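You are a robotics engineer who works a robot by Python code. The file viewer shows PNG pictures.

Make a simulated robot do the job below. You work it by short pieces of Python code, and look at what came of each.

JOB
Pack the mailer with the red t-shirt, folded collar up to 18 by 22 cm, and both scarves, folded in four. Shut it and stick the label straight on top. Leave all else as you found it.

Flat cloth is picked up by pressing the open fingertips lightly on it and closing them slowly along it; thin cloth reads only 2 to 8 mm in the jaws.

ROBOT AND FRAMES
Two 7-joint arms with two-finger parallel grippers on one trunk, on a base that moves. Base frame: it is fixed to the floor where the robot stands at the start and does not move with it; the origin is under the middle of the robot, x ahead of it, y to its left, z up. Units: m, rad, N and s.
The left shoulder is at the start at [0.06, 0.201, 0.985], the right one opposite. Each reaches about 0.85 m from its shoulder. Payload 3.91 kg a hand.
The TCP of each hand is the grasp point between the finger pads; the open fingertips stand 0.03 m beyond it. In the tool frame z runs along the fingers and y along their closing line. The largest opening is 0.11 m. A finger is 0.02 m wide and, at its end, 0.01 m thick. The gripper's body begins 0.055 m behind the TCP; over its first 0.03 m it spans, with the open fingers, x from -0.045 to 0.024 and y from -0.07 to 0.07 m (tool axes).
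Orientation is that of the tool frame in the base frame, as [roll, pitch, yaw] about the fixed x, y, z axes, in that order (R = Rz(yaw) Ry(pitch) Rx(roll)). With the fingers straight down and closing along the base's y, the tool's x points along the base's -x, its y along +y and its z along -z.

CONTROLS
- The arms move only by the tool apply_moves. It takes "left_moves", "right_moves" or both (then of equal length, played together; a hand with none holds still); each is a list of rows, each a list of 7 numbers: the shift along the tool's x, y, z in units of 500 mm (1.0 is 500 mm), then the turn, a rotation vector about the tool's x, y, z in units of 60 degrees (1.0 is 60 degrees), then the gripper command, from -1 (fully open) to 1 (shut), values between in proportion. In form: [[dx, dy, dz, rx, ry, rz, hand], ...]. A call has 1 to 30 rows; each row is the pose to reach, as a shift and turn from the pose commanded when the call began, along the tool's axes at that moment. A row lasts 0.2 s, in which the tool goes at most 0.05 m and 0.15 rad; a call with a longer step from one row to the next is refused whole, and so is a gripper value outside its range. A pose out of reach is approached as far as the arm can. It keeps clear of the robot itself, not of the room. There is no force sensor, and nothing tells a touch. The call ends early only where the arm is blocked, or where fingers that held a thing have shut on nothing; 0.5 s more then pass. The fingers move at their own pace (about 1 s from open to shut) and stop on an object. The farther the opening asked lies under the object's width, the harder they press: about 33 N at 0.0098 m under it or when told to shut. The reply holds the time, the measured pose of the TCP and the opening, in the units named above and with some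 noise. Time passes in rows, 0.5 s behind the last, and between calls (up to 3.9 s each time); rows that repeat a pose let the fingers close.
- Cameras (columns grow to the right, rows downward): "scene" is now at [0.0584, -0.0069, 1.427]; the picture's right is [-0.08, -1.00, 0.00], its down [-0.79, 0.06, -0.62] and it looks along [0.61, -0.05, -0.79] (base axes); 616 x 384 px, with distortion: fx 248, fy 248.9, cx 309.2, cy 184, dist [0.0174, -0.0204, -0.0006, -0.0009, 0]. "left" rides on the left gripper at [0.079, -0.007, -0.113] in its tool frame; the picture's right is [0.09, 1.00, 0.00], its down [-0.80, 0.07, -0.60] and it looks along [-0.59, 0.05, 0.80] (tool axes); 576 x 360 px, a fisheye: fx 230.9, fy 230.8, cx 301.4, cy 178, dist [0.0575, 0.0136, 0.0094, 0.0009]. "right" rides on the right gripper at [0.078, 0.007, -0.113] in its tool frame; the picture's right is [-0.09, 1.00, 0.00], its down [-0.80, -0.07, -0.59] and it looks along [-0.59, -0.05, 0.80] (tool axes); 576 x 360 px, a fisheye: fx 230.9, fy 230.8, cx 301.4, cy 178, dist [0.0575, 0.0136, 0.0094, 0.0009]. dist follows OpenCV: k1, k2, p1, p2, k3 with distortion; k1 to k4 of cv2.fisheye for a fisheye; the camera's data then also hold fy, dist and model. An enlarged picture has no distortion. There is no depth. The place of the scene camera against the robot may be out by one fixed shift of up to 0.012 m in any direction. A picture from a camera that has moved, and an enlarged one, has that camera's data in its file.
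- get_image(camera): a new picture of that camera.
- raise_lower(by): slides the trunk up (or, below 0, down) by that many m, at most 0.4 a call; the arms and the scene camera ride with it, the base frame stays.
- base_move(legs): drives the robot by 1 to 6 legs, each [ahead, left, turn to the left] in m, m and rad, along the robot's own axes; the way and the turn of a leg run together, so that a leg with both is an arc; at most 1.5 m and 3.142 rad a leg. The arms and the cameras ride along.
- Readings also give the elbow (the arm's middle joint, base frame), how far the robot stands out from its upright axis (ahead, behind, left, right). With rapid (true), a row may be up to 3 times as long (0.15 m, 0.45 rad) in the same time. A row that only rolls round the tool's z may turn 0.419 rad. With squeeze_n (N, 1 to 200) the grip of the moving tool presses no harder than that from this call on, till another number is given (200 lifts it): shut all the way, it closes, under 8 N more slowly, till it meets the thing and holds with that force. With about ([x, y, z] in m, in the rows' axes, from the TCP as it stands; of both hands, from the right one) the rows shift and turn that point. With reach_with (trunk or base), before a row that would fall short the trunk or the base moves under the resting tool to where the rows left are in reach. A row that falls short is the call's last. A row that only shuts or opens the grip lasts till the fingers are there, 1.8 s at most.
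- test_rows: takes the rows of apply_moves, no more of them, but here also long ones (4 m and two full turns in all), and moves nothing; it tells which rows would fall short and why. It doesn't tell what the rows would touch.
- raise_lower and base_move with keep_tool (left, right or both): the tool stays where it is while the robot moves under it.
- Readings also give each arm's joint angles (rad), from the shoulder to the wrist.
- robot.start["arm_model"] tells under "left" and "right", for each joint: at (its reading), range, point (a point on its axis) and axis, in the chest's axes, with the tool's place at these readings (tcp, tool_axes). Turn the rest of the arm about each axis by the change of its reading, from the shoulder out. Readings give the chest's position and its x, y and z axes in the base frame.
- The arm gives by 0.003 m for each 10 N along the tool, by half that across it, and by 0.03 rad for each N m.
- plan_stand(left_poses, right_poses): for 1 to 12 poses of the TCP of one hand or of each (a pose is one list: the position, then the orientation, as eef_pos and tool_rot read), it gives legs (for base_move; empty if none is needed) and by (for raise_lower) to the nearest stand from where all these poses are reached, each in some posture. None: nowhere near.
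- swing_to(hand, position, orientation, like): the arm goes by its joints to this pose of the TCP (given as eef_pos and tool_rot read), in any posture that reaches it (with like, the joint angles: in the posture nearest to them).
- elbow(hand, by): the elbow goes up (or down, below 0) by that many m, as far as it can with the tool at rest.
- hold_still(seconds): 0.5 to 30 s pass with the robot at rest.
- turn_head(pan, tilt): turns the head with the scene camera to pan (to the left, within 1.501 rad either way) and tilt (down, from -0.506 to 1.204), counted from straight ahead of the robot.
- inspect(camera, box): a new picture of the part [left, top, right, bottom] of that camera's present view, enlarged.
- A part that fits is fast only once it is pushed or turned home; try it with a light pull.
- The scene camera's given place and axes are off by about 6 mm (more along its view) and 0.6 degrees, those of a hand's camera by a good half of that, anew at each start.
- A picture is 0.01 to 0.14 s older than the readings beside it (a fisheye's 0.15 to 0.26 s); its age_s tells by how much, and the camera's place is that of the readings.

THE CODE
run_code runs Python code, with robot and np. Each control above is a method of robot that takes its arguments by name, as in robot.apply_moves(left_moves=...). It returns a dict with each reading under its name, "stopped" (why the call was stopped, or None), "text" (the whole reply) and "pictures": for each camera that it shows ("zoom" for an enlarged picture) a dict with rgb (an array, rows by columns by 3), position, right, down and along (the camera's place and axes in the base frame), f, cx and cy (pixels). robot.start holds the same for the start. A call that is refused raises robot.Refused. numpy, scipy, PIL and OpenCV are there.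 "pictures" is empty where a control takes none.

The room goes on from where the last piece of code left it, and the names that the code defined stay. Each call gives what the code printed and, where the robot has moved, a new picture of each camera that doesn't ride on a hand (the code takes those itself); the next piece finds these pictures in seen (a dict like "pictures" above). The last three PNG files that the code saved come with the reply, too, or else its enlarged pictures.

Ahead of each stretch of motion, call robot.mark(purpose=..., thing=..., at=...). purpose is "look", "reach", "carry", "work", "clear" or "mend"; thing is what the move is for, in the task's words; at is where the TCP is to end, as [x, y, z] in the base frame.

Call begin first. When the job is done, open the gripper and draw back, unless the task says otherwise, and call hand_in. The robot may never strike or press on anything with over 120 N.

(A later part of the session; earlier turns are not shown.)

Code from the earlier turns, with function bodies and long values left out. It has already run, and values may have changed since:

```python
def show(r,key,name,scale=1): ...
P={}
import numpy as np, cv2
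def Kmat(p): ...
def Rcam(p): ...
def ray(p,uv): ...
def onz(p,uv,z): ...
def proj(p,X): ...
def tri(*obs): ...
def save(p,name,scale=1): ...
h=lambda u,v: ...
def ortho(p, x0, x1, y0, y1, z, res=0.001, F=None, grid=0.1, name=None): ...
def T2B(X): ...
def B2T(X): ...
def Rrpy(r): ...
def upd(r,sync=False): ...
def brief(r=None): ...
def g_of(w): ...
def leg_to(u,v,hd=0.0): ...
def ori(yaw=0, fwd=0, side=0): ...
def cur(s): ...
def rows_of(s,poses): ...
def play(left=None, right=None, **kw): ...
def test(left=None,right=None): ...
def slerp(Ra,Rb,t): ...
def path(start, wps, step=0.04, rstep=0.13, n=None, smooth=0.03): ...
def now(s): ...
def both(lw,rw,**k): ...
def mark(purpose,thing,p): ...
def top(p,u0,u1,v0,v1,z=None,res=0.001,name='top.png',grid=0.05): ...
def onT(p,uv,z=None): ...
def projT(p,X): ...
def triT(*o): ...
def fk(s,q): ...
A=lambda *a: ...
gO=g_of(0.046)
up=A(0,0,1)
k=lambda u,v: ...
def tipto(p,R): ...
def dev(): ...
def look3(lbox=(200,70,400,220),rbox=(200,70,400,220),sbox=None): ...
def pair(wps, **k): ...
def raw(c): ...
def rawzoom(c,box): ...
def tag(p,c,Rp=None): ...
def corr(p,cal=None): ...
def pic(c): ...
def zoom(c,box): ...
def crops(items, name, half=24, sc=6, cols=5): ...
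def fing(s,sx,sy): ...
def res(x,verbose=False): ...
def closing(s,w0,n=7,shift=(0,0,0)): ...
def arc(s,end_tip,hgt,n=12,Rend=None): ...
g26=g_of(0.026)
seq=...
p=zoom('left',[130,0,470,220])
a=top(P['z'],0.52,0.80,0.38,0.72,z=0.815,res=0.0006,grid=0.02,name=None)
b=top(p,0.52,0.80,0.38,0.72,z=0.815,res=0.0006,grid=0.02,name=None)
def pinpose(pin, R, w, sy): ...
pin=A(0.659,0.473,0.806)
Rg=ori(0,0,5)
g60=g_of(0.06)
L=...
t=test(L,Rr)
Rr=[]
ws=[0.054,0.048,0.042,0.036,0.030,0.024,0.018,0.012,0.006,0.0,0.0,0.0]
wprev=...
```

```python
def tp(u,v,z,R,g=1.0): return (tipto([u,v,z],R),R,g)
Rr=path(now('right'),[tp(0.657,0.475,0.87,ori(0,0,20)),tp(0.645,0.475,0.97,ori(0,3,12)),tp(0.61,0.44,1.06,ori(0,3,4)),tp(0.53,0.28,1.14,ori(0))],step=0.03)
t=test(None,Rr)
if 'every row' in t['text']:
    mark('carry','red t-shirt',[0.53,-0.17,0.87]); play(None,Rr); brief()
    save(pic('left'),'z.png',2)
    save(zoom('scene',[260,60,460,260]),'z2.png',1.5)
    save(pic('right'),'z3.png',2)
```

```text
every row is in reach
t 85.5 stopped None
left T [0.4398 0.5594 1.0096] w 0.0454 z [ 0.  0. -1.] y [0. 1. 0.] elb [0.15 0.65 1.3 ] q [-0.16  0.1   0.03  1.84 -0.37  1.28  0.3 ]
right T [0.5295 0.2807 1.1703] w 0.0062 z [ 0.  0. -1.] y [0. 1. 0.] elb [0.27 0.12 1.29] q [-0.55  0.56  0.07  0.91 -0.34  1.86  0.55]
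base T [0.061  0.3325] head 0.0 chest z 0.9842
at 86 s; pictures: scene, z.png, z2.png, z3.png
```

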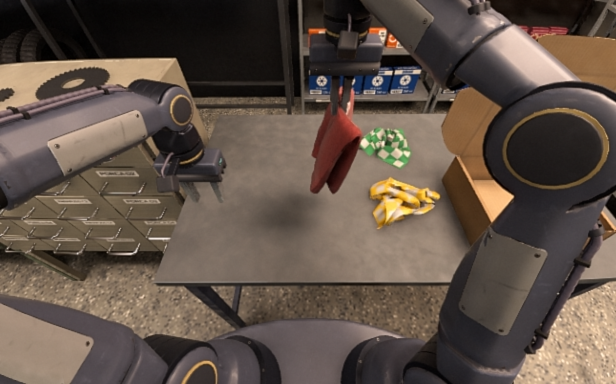

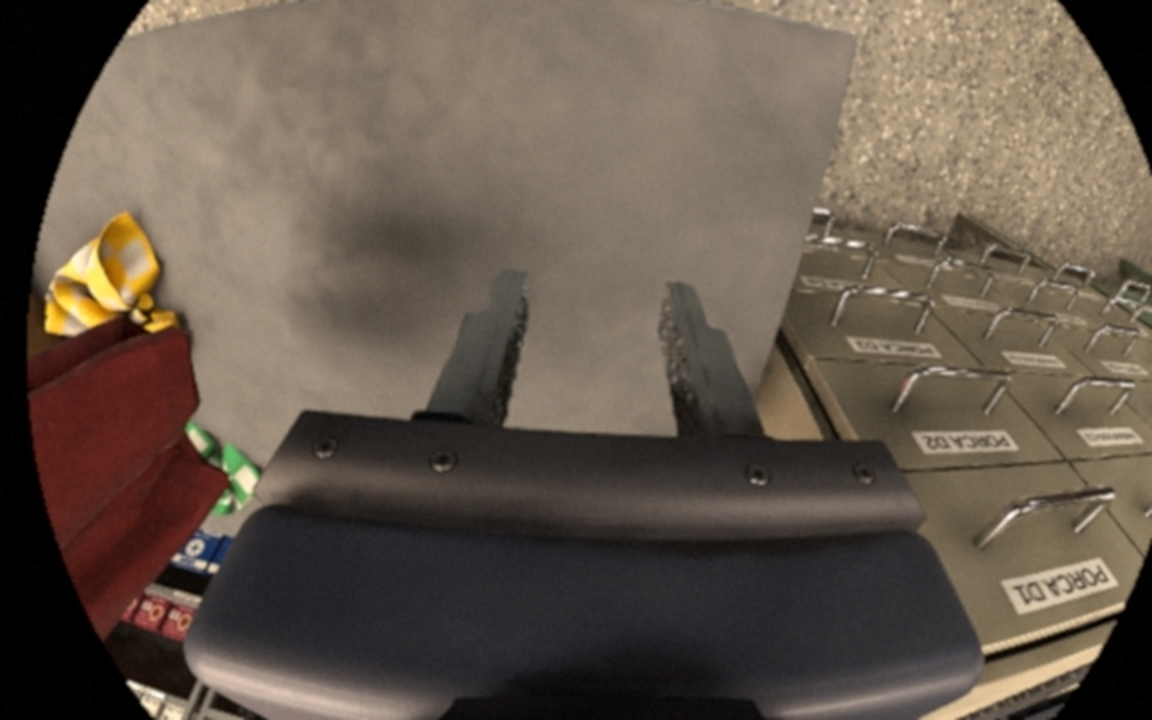

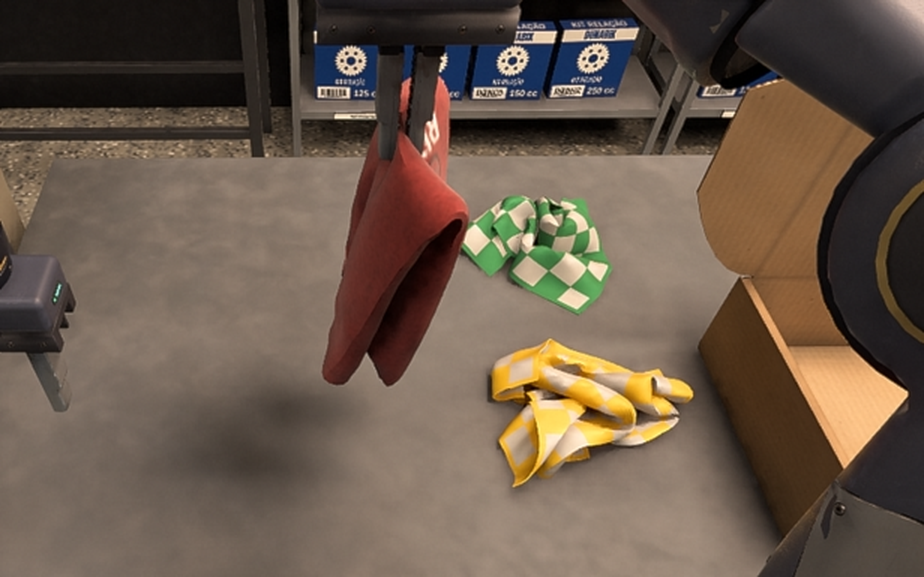

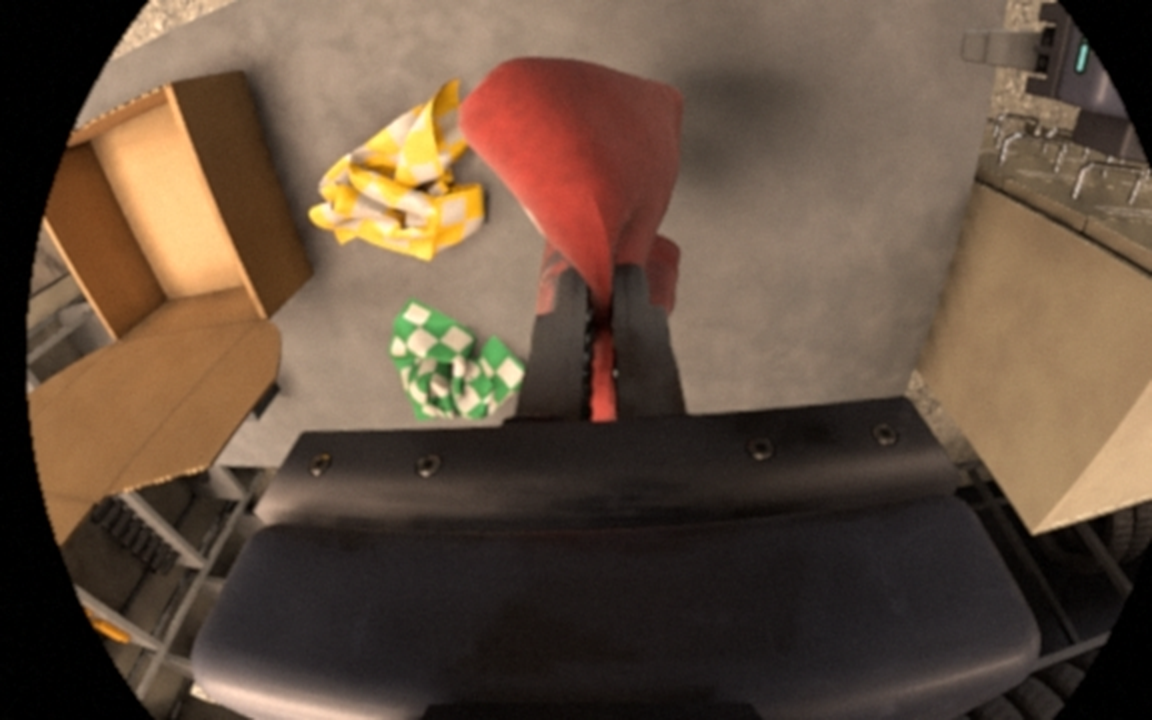

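```python
P['r6']=pic('right'); P['s6']=pic('scene')
save(zoom('right',[80,150,190,250]),'z.png',1.5)
P['r6z']=zoom('right',[15,20,165,190]); save(P['r6z'],'z2.png',1.5)
s2c,r2c=corr(P['s2']),corr(P['r2']); r6=P['r6']; s0c,s1c,l0c,r0c=[corr(P[x]) for x in('s0','s1','l0','r0')]
print('FL bottom',triT((s2c,h(1009,499)),(r2c,h(212,156)),(r6,h(244,71)),(l0c,h(456,91)),(r0c,h(930,152))))
print('FL top',triT((s2c,h(1063,460)),(r2c,h(113,195)),(r6,h(170,85)),(l0c,h(371,115)),(r0c,h(1020,194))))
print('BL bottom',triT((s2c,h(934,356)),(r2c,h(315,388)),(r6,h(314,274))))
print('BL top',triT((s2c,h(969,308)),(r2c,h(262,459)),(r6,h(266,319))))
print('BR floor',triT((s2c,h(1110,355)),(r2c,h(150,393)),(r6,h(166,298)),(s0c,h(635,281))))
print('BR top',triT((r2c,h(95,450)),(r6,h(116,340)),(s0c,h(637,229)),(s1c,h(1133,424))))
print('FR top',triT((s0c,h(727,323)),(r0c,h(602,377)),(l0c,h(55,355))))
print('FR bottom',triT((s0c,h(717,371)),(r0c,h(603,300)),(s1c,h(1110,648))))
```

```text
FL bottom (array([ 0.393 , -0.0939,  0.8025]), [0.0028, 0.0024, 0.0031, 0.0017, 0.0015])
FL top (array([ 0.392 , -0.0953,  0.9071]), [0.003, 0.0038, 0.0016, 0.0015, 0.0015])
BL bottom (array([ 0.6398, -0.0898,  0.81  ]), [0.0019, 0.0007, 0.0012])
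BL top (array([ 0.6377, -0.0909,  0.9161]), [0.0032, 0.0031, 0.0013])
BR floor (array([ 0.6339, -0.3775,  0.8112]), [0.0055, 0.0029, 0.0019, 0.0009])
BR top (array([ 0.6375, -0.3851,  0.9142]), [0.0046, 0.0031, 0.0044, 0.0049])
FR top (array([ 0.3943, -0.3909,  0.9093]), [0.0041, 0.0037, 0.0004])
FR bottom (array([ 0.3857, -0.3861,  0.8199]), [0.0044, 0.0016, 0.0032])
at 88 s; pictures: z.png, z2.png
```

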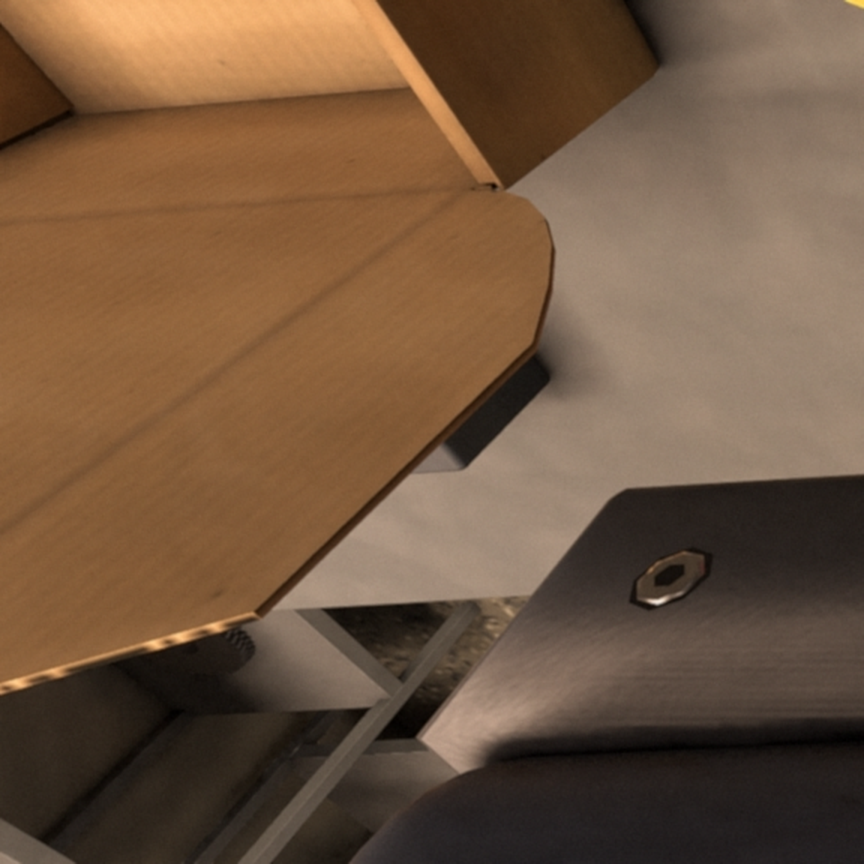

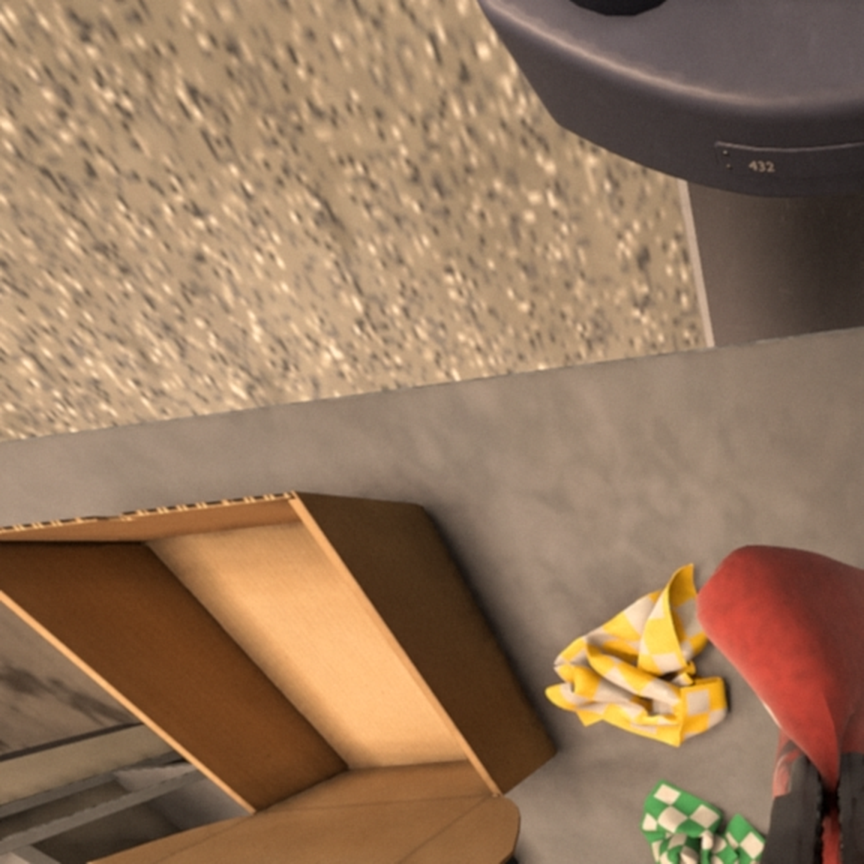

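```python
mark('carry','red t-shirt',[0.516,-0.15,0.865])
upd(robot.base_move(legs=[leg_to(0.06,0.05)]),True); brief()
Rr=path(now('right'),[tp(0.516,-0.15,1.15,ori(0)),tp(0.516,-0.30,1.14,ori(0)),tp(0.516,-0.345,1.10,ori(0,0,-4))],step=0.03)
t=test(None,Rr)
if 'every row' in t['text']:
    play(None,Rr); brief()
    P['z']=zoom('scene',[330,60,560,290]); save(P['z'],'z2.png',2)
    P['r7']=pic('right'); save(P['r7'],'z3.png',2); P['l7']=pic('left'); save(P['l7'],'z.png',2)
```

```text
t 89.8 stopped None
left T [0.4399 0.2747 1.0094] w 0.0454 z [ 0. -0. -1.] y [ 0.  1. -0.] elb [0.15 0.36 1.3 ] q [-0.16  0.1   0.03  1.84 -0.36  1.28  0.3 ]
right T [ 0.5286 -0.0042  1.1702] w 0.0062 z [ 0.  0. -1.] y [0. 1. 0.] elb [ 0.27 -0.16  1.29] q [-0.55  0.56  0.07  0.91 -0.34  1.86  0.55]
base T [0.0588 0.0488] head 0.003 chest z 0.9843
every row is in reach
t 93.3 stopped None
left T [0.4399 0.2727 1.0098] w 0.0454 z [ 0.  0. -1.] y [0. 1. 0.] elb [0.15 0.36 1.3 ] q [-0.16  0.1   0.03  1.84 -0.36  1.28  0.3 ]
right T [ 0.5162 -0.3439  1.1293] w 0.0062 z [-0.   -0.07 -1.  ] y [ 0.    1.   -0.07] elb [ 0.21 -0.27  1.29] q [ 0.03  0.28 -0.13  1.08 -0.38  1.71 -0.22]
base T [0.0587 0.0486] head 0.003 chest z 0.9842
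at 94 s; pictures: scene, z2.png, z3.png, z.png
```

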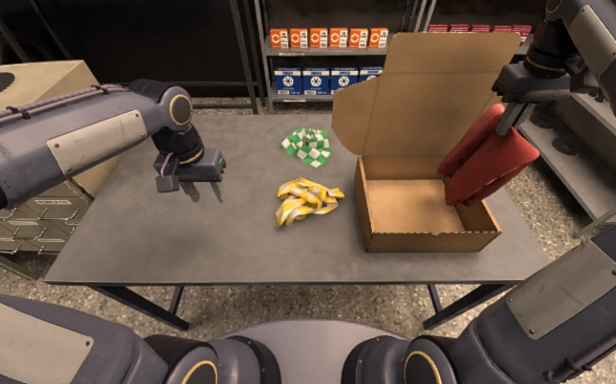

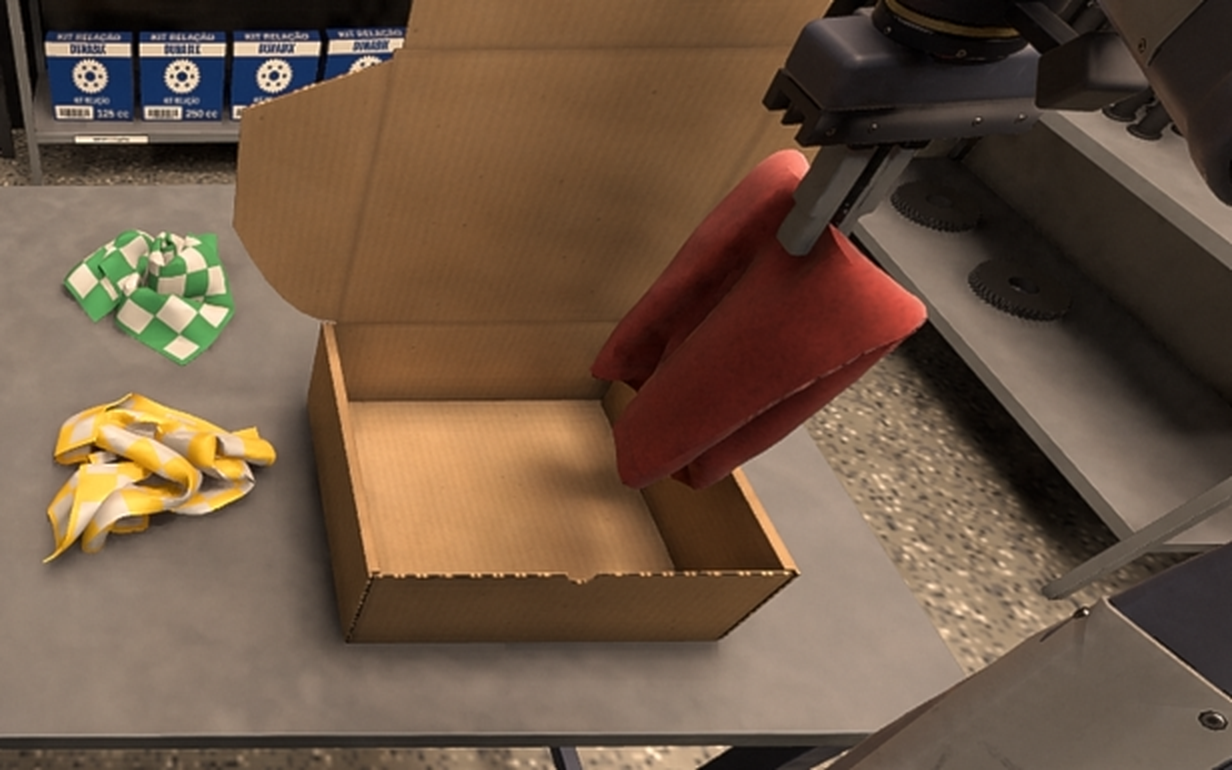

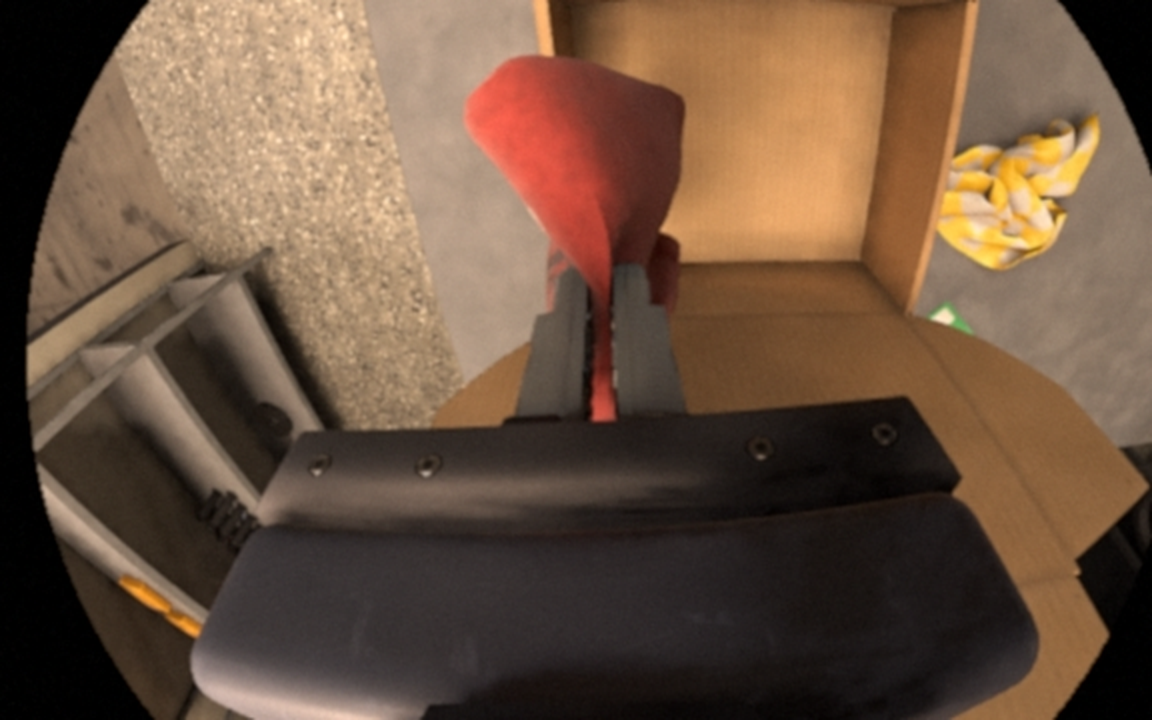

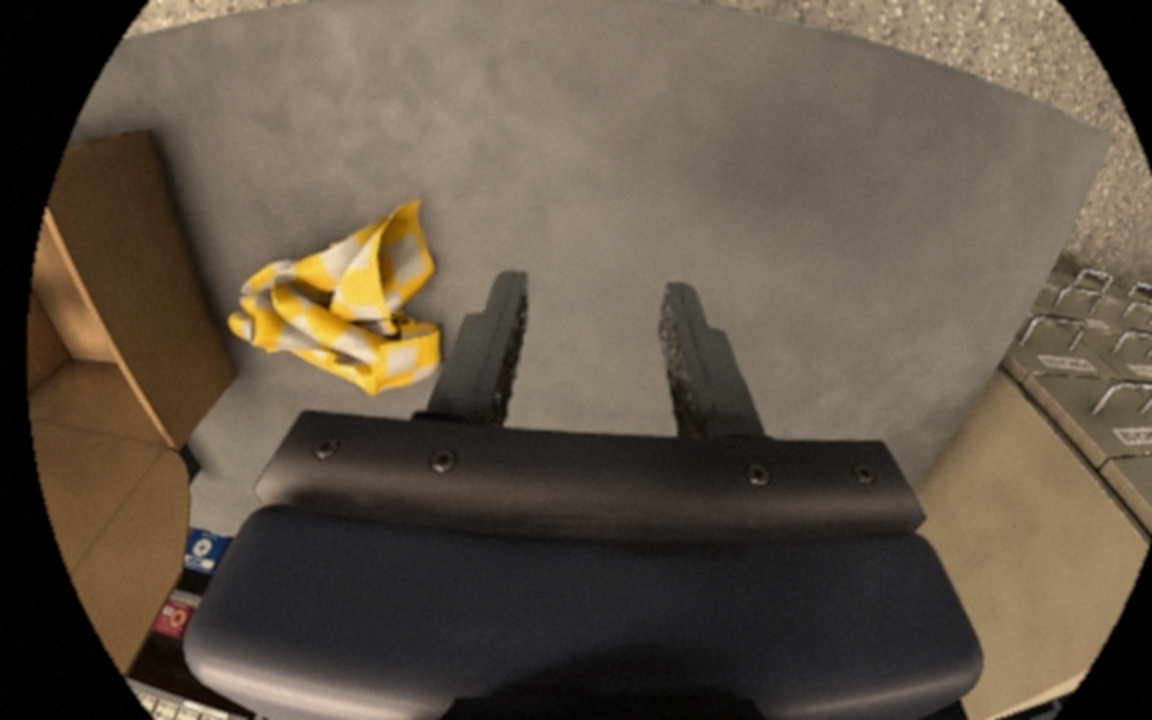

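```python
z=P['z']
for nm,px in (('hem near',(630,488)),('collar near',(698,489)),('hem far',(594,374)),('fold near corner',(926,312))):
    print(nm,[onT(z,h(*px),zz).round(3).tolist() for zz in ((0.88,0.90,0.92) if 'fold' not in nm else (1.07,1.09,1.11))])
print('rim',onT(z,[h(371,574),h(798,572),h(322,324),h(733,468),h(786,571)],0.908))
print('floor',onT(z,[h(349,402),h(602,400),h(672,568)],0.804),onT(z,[h(347,642),h(720,639)],0.80))
```

```text
hem near [[0.486, -0.324, 0.88], [0.472, -0.31, 0.9], [0.458, -0.296, 0.92]]
collar near [[0.484, -0.378, 0.88], [0.471, -0.362, 0.9], [0.457, -0.346, 0.92]]
hem far [[0.609, -0.337, 0.88], [0.591, -0.323, 0.9], [0.573, -0.309, 0.92]]
fold near corner [[0.487, -0.426, 1.07], [0.466, -0.399, 1.09], [0.445, -0.373, 1.11]]
rim [[ 0.3947 -0.0956  0.908 ]
 [ 0.3944 -0.3961  0.908 ]
 [ 0.6467 -0.0937  0.908 ]
 [ 0.4848 -0.3908  0.908 ]
 [ 0.3953 -0.3881  0.908 ]]
floor [[ 0.643  -0.1353  0.804 ]
 [ 0.6437 -0.387   0.804 ]
 [ 0.4556 -0.3813  0.804 ]] [[ 0.3926 -0.0968  0.8   ]
 [ 0.3935 -0.3968  0.8   ]]
at 94 s; pictures: none, as the robot has not moved
```

```python
Rr=path(now('right'),[tp(0.512,-0.352,1.06,ori(0,0,-5)),tp(0.512,-0.372,1.018,ori(0,0,-6)),tp(0.512,-0.335,1.0,ori(0,0,-12)),tp(0.512,-0.29,0.968,ori(0,0,-20)),tp(0.512,-0.24,0.93,ori(0,0,-24))],step=0.02,smooth=0.008)
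t=test(None,Rr)
if 'every row' in t['text']:
    play(None,Rr); brief()
    P['z']=zoom('scene',[340,110,520,270]); save(P['z'],'z2.png',2)
    save(pic('right'),'z3.png',2)
```

```text
every row is in reach
t 98.9 stopped None
left T [0.4399 0.2732 1.0097] w 0.0454 z [ 0. -0. -1.] y [ 0.  1. -0.] elb [0.15 0.36 1.3 ] q [-0.16  0.1   0.03  1.84 -0.36  1.28  0.3 ]
right T [ 0.5121 -0.2281  0.9575] w 0.0059 z [-0.   -0.4  -0.92] y [ 0.    0.92 -0.4 ] elb [ 0.25 -0.23  1.29] q [-0.24  0.4  -0.12  1.72 -0.76  1.25  0.47]
base T [0.0587 0.0486] head 0.003 chest z 0.9842
at 99 s; pictures: scene, z2.png, z3.png
```

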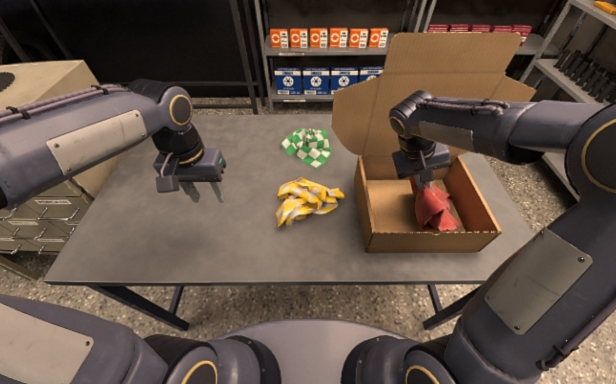

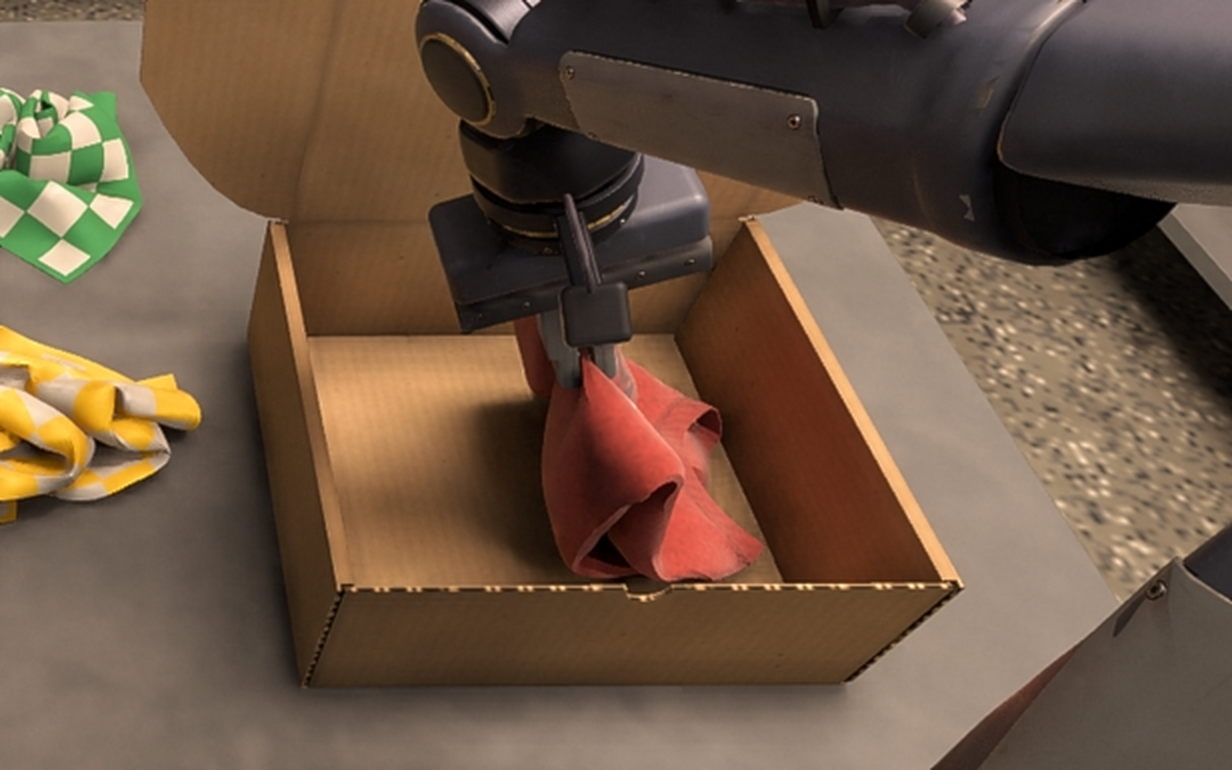

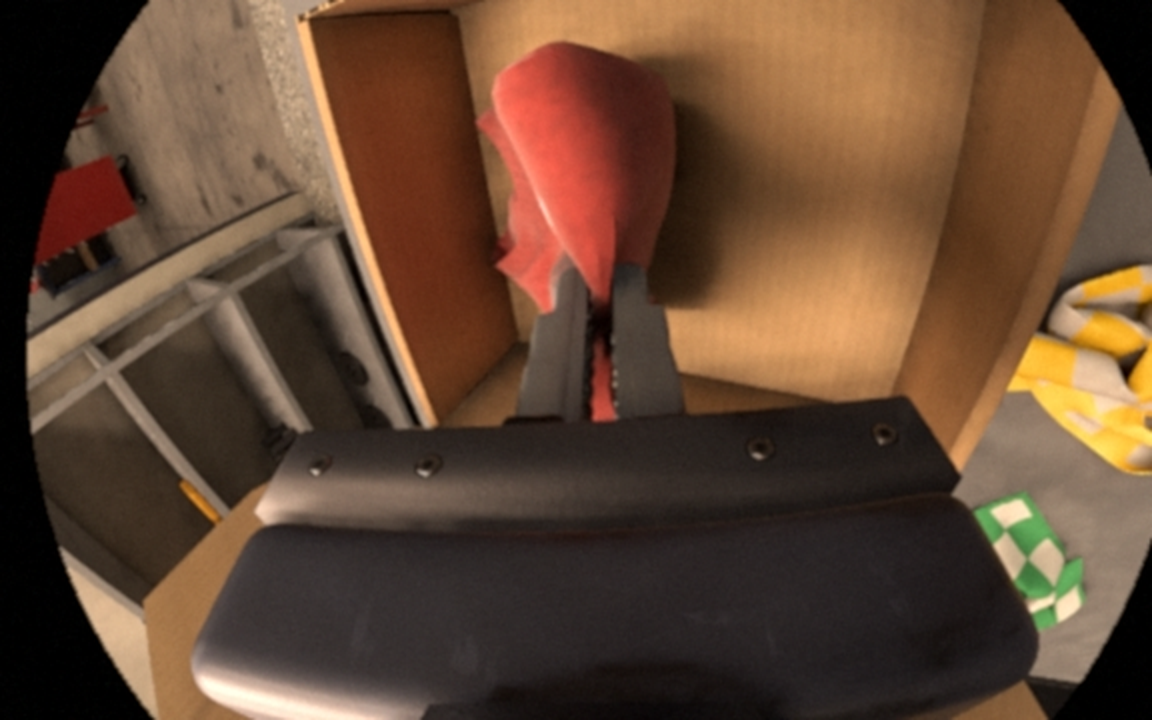

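```python
Rr=path(now('right'),[tp(0.514,-0.195,0.89,ori(0,0,-22)),tp(0.515,-0.165,0.858,ori(0,0,-15)),tp(0.515,-0.155,0.842,ori(0,0,-11))],step=0.018,smooth=0.008)
play(None,Rr); brief(); dev()
P['z']=zoom('scene',[340,110,520,270]); save(P['z'],'z2.png',2)
save(pic('right'),'z3.png',2)
```

```text
t 101.5 stopped None
left T [0.44   0.2733 1.0097] w 0.0454 z [ 0. -0. -1.] y [ 0.  1. -0.] elb [0.15 0.36 1.3 ] q [-0.16  0.1   0.03  1.84 -0.36  1.28  0.3 ]
right T [ 0.5154 -0.1497  0.8713] w 0.005 z [-0.   -0.19 -0.98] y [ 0.    0.98 -0.19] elb [ 0.29 -0.22  1.27] q [-0.2   0.56 -0.04  1.79 -0.62  1.    0.56]
base T [0.0587 0.0486] head 0.003 chest z 0.9842
left meas-cmd mm [ 0.  -1.4  0.3] tip z 0.9797 w 0.0454
right meas-cmd mm [ 0.4 -0.4 -0.1] tip z 0.8418 w 0.005
at 102 s; pictures: scene, z2.png, z3.png
```

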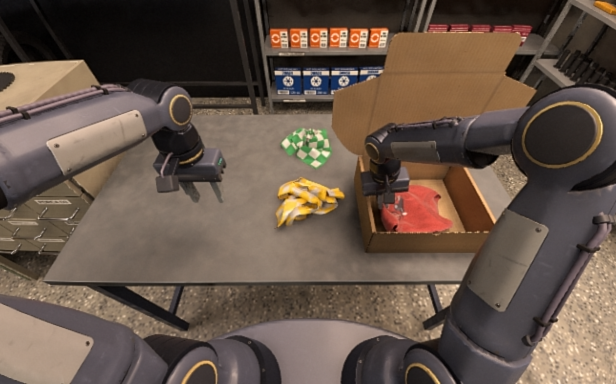

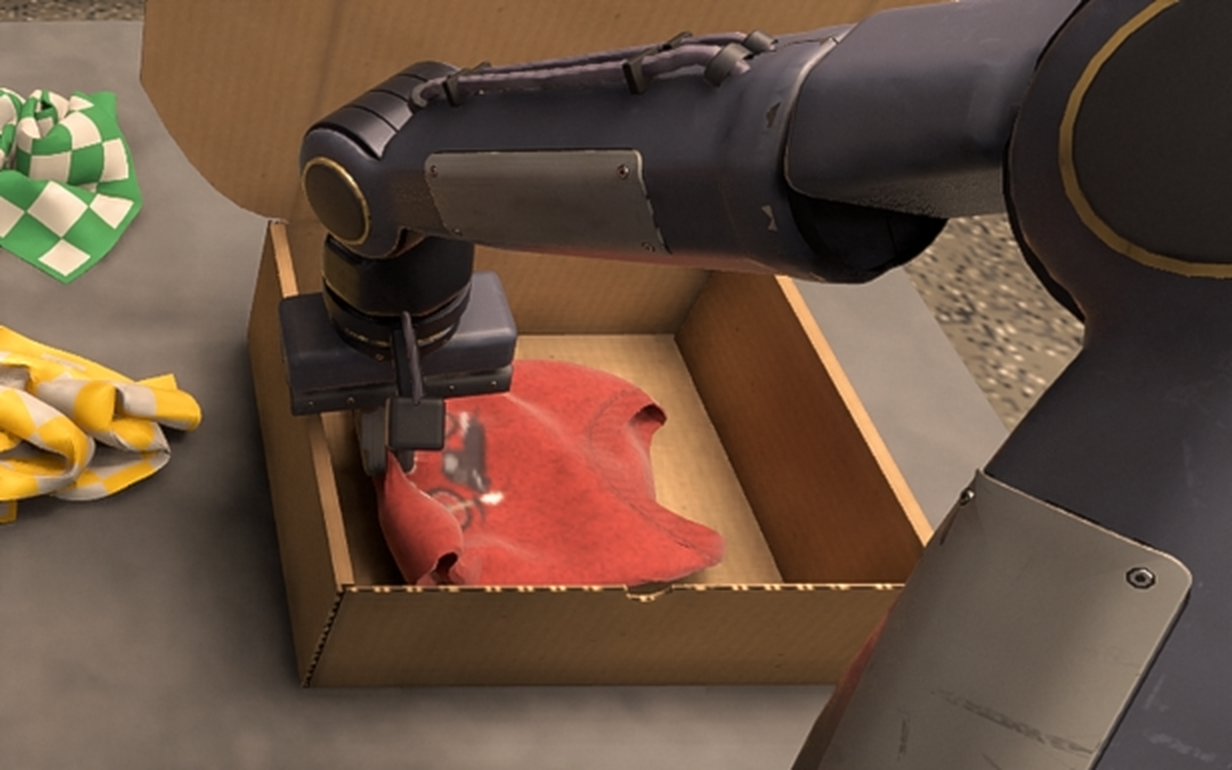

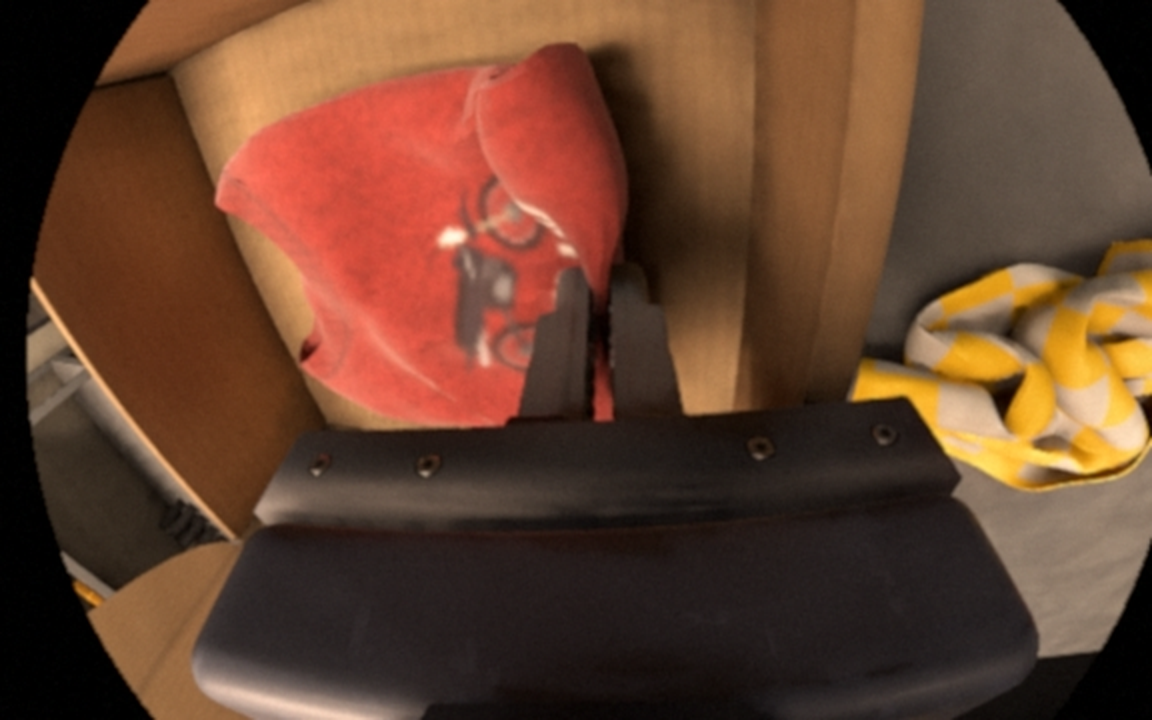

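```python
g24=g_of(0.024)
Rr=[tp(0.515,v,z,ori(0,0,s),g24) for v,z,s in[(-0.153,0.840,-9),(-0.151,0.837,-5),(-0.148,0.835,-1),(-0.142,0.835,3),(-0.136,0.837,7),(-0.132,0.846,9),(-0.132,0.865,9)]]
Rr+=path(Rr[-1],[tp(0.515,-0.135,0.93,ori(0,0,5),g24),tp(0.51,-0.13,0.99,ori(0),gO)])
mark('clear','red t-shirt',Rr[-1][0]); play(None,Rr); brief()
P['z']=zoom('scene',[340,110,520,270]); save(P['z'],'z2.png',2)
p=zoom('right',[90,0,420,200]); save(p,'z3.png',1.7)
top(p,0.37,0.67,-0.41,-0.08,z=0.82,res=0.0005,grid=0.02);
```

```text
t 104.5 stopped None
left T [0.4399 0.2732 1.0097] w 0.0454 z [ 0. -0. -1.] y [ 0.  1. -0.] elb [0.15 0.36 1.3 ] q [-0.16  0.1   0.03  1.84 -0.36  1.28  0.3 ]
right T [ 0.5097 -0.1307  1.0201] w 0.0459 z [ 0. -0. -1.] y [-0.  1. -0.] elb [ 0.22 -0.25  1.29] q [-0.16  0.32  0.13  1.58 -0.39  1.36  0.39]
base T [0.0587 0.0486] head 0.003 chest z 0.9842
at 104 s; pictures: scene, z2.png, z3.png, top.png
```

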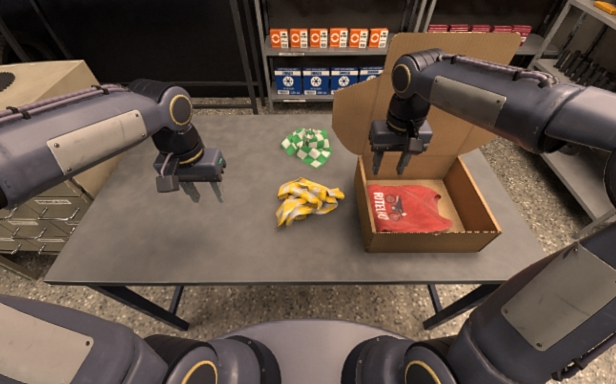

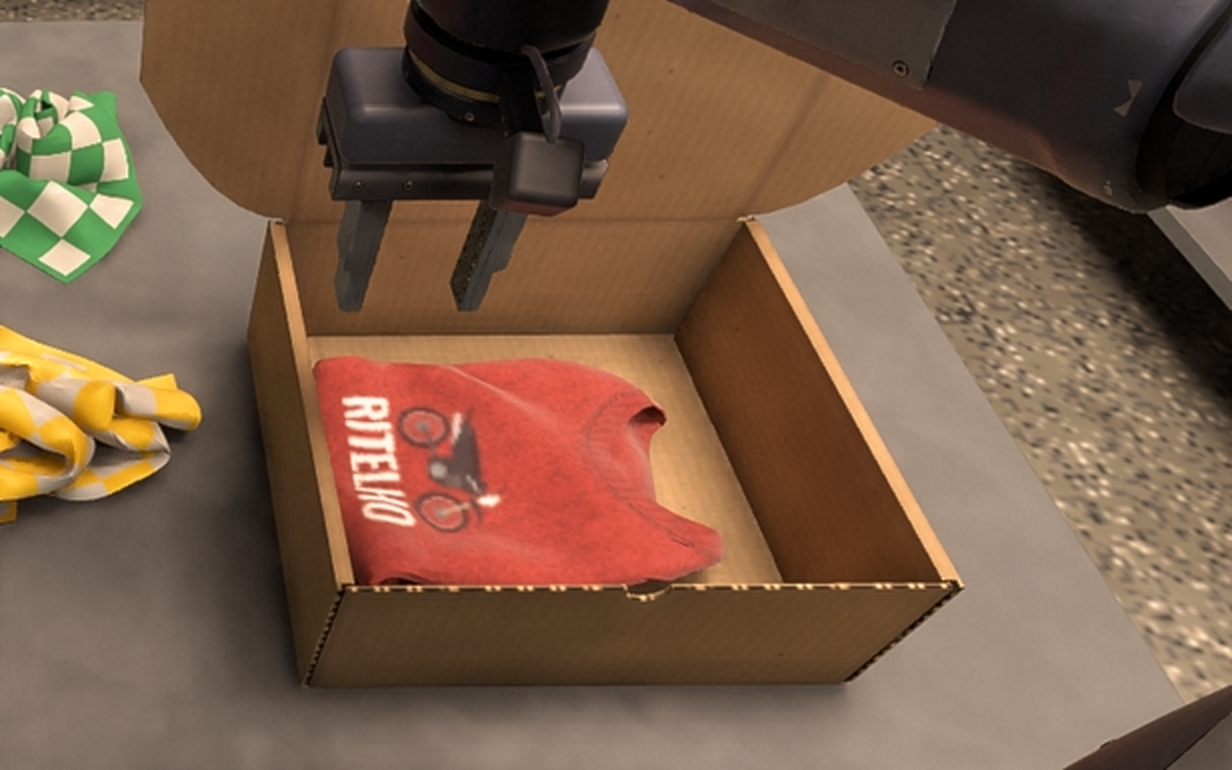

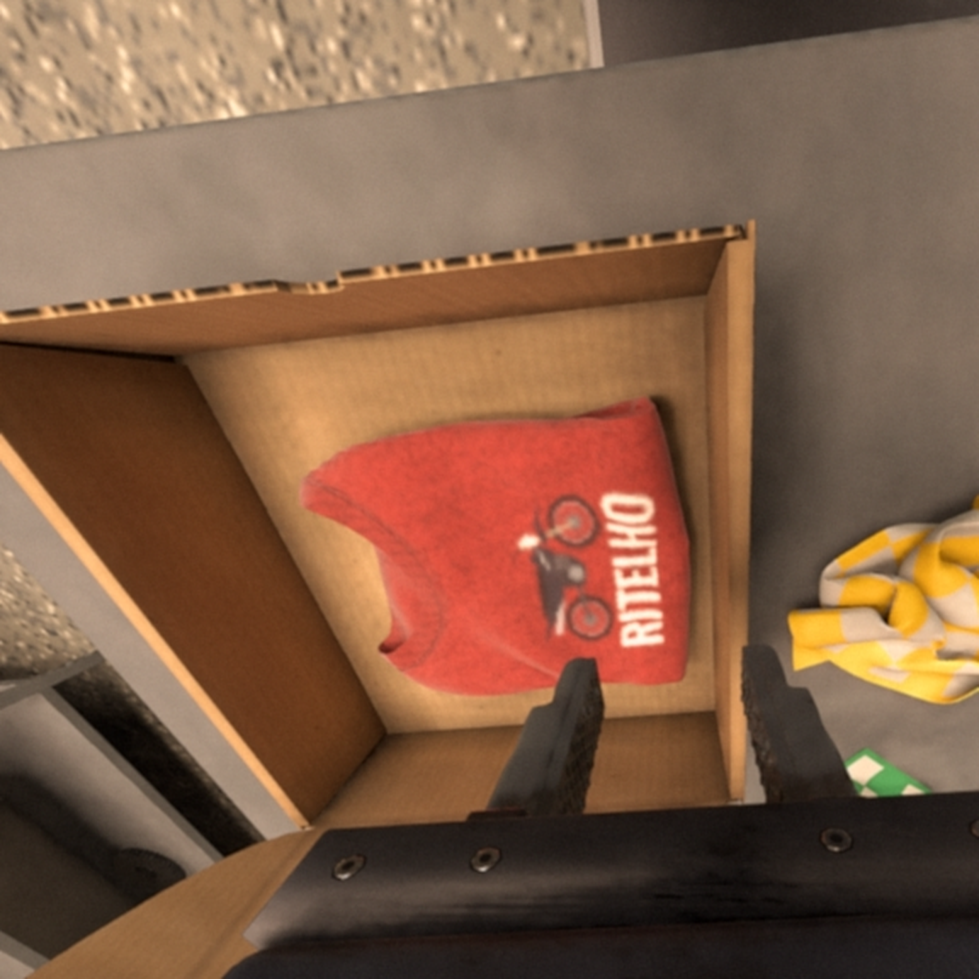

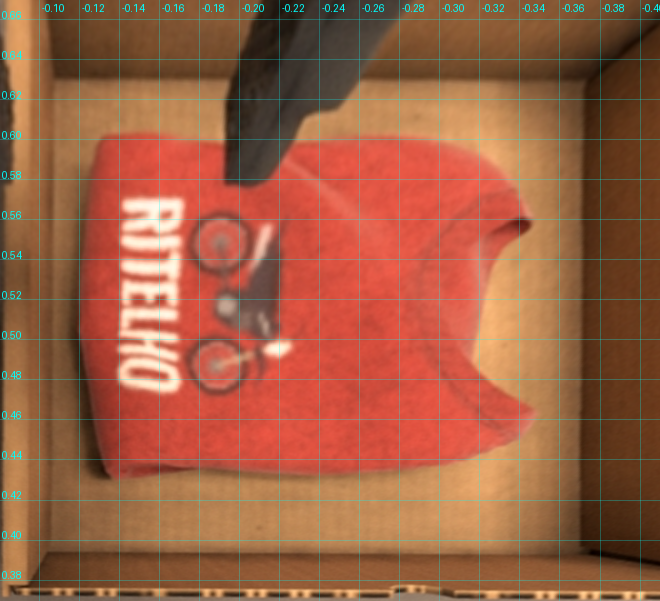

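```python
zs=zoom('scene',[385,178,465,238]); save(zs,'z.png',2)
zr=zoom('right',[170,30,290,140]); save(zr,'z2.png',2)
P['zs8'],P['zr8']=zs,zr
```

```text
at 104 s; pictures: z.png, z2.png
```

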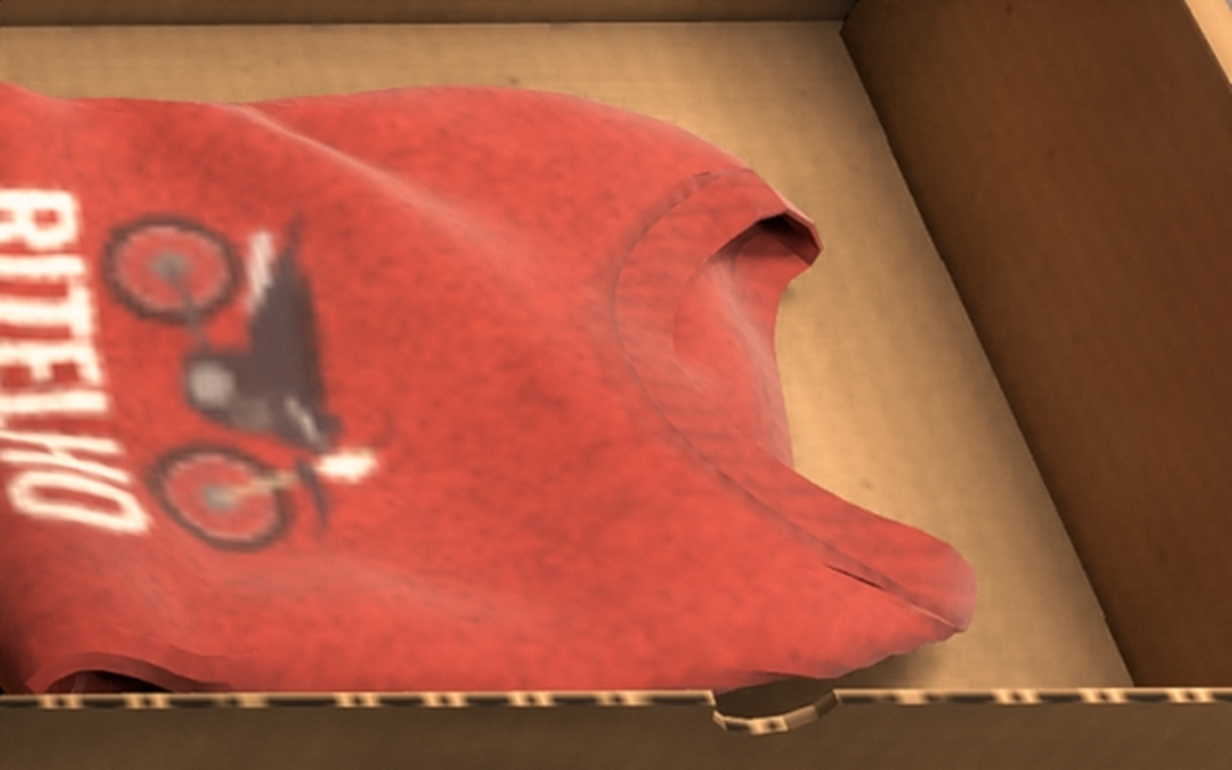

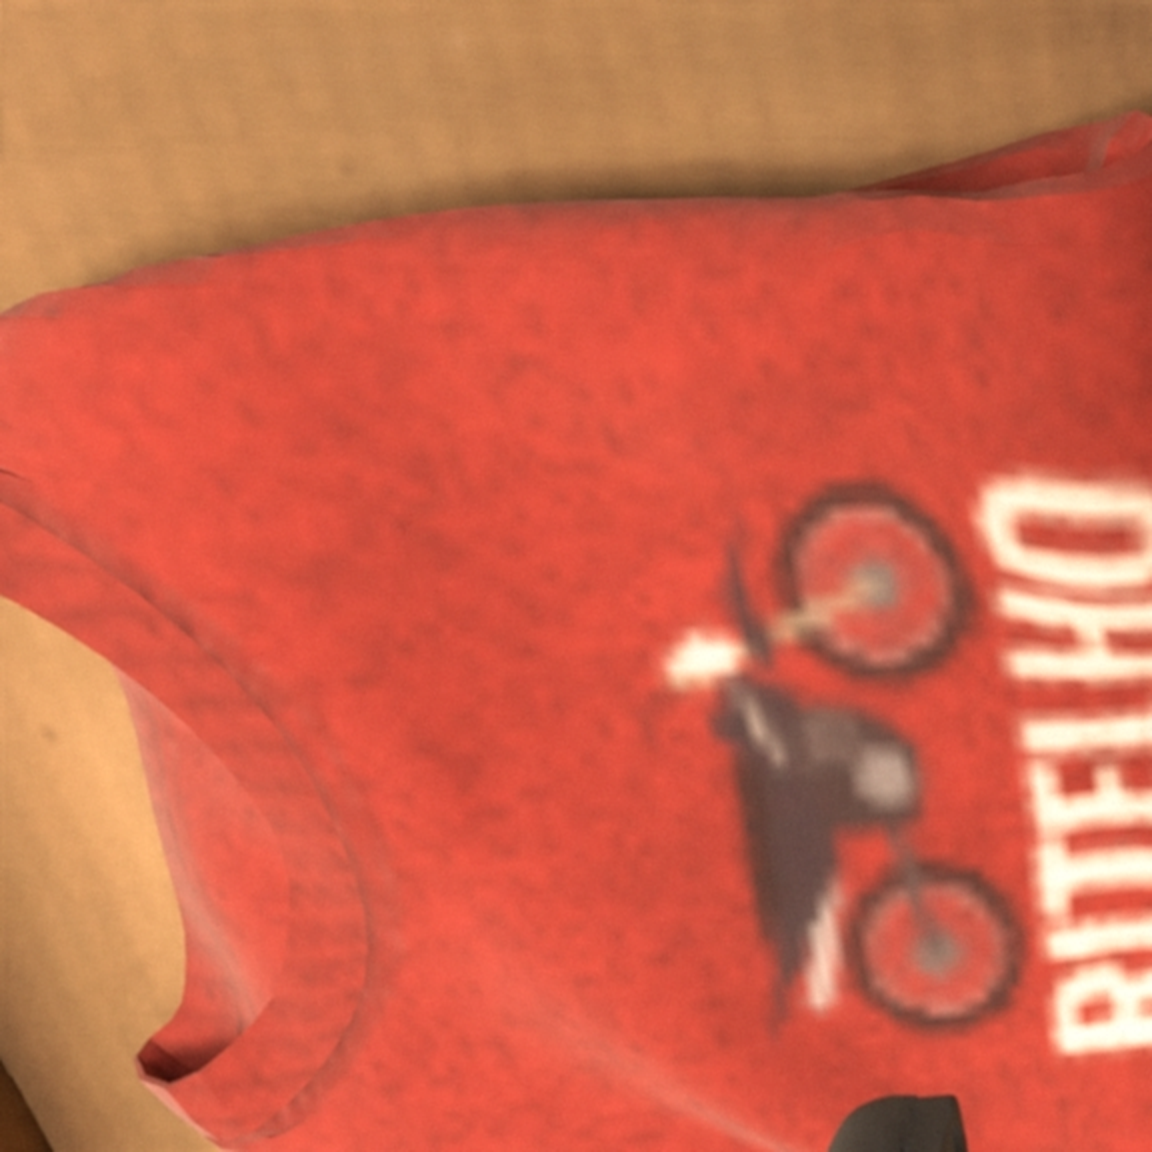

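```python
for nm,a,b in (('lamp',(350,465),(705,660)),('hub far',(170,267),(935,952)),('hub near',(217,497),(875,590)),('collar tip far',(822,247),(136,1058)),('collar seam',(615,300),(368,930)),('band cross',(793,466),(118,672)),('engine',(210,385),(885,778)),('slit',(828,567),(22,478))):
    print(nm,triT((zs,h(*a)),(zr,h(*b))))
```

```text
lamp (array([ 0.4947, -0.216 ,  0.8282]), [0.0002, 0.0002])
hub far (array([ 0.5444, -0.1864,  0.8339]), [0.0007, 0.0007])
hub near (array([ 0.4874, -0.1862,  0.8267]), [0.0005, 0.0005])
collar tip far (array([ 0.5539, -0.3403,  0.8275]), [0.0005, 0.0005])
collar seam (array([ 0.5286, -0.2796,  0.8424]), [0.0002, 0.0002])
band cross (array([ 0.4863, -0.3053,  0.8392]), [0.0013, 0.0013])
engine (array([ 0.5157, -0.1904,  0.8285]), [0.0004, 0.0004])
slit (array([ 0.4586, -0.3025,  0.844 ]), [0.0003, 0.0003])
at 104 s; pictures: none, as the robot has not moved
```

```python
P['ys']=zoom('scene',[262,170,356,234]); save(P['ys'],'z.png',2)
P['yl']=zoom('left',[105,90,230,205]); save(P['yl'],'z2.png',2)
P['yr']=zoom('right',[350,75,470,190]); save(P['yr'],'z3.png',2)
```

```text
at 104 s; pictures: z.png, z2.png, z3.png
```

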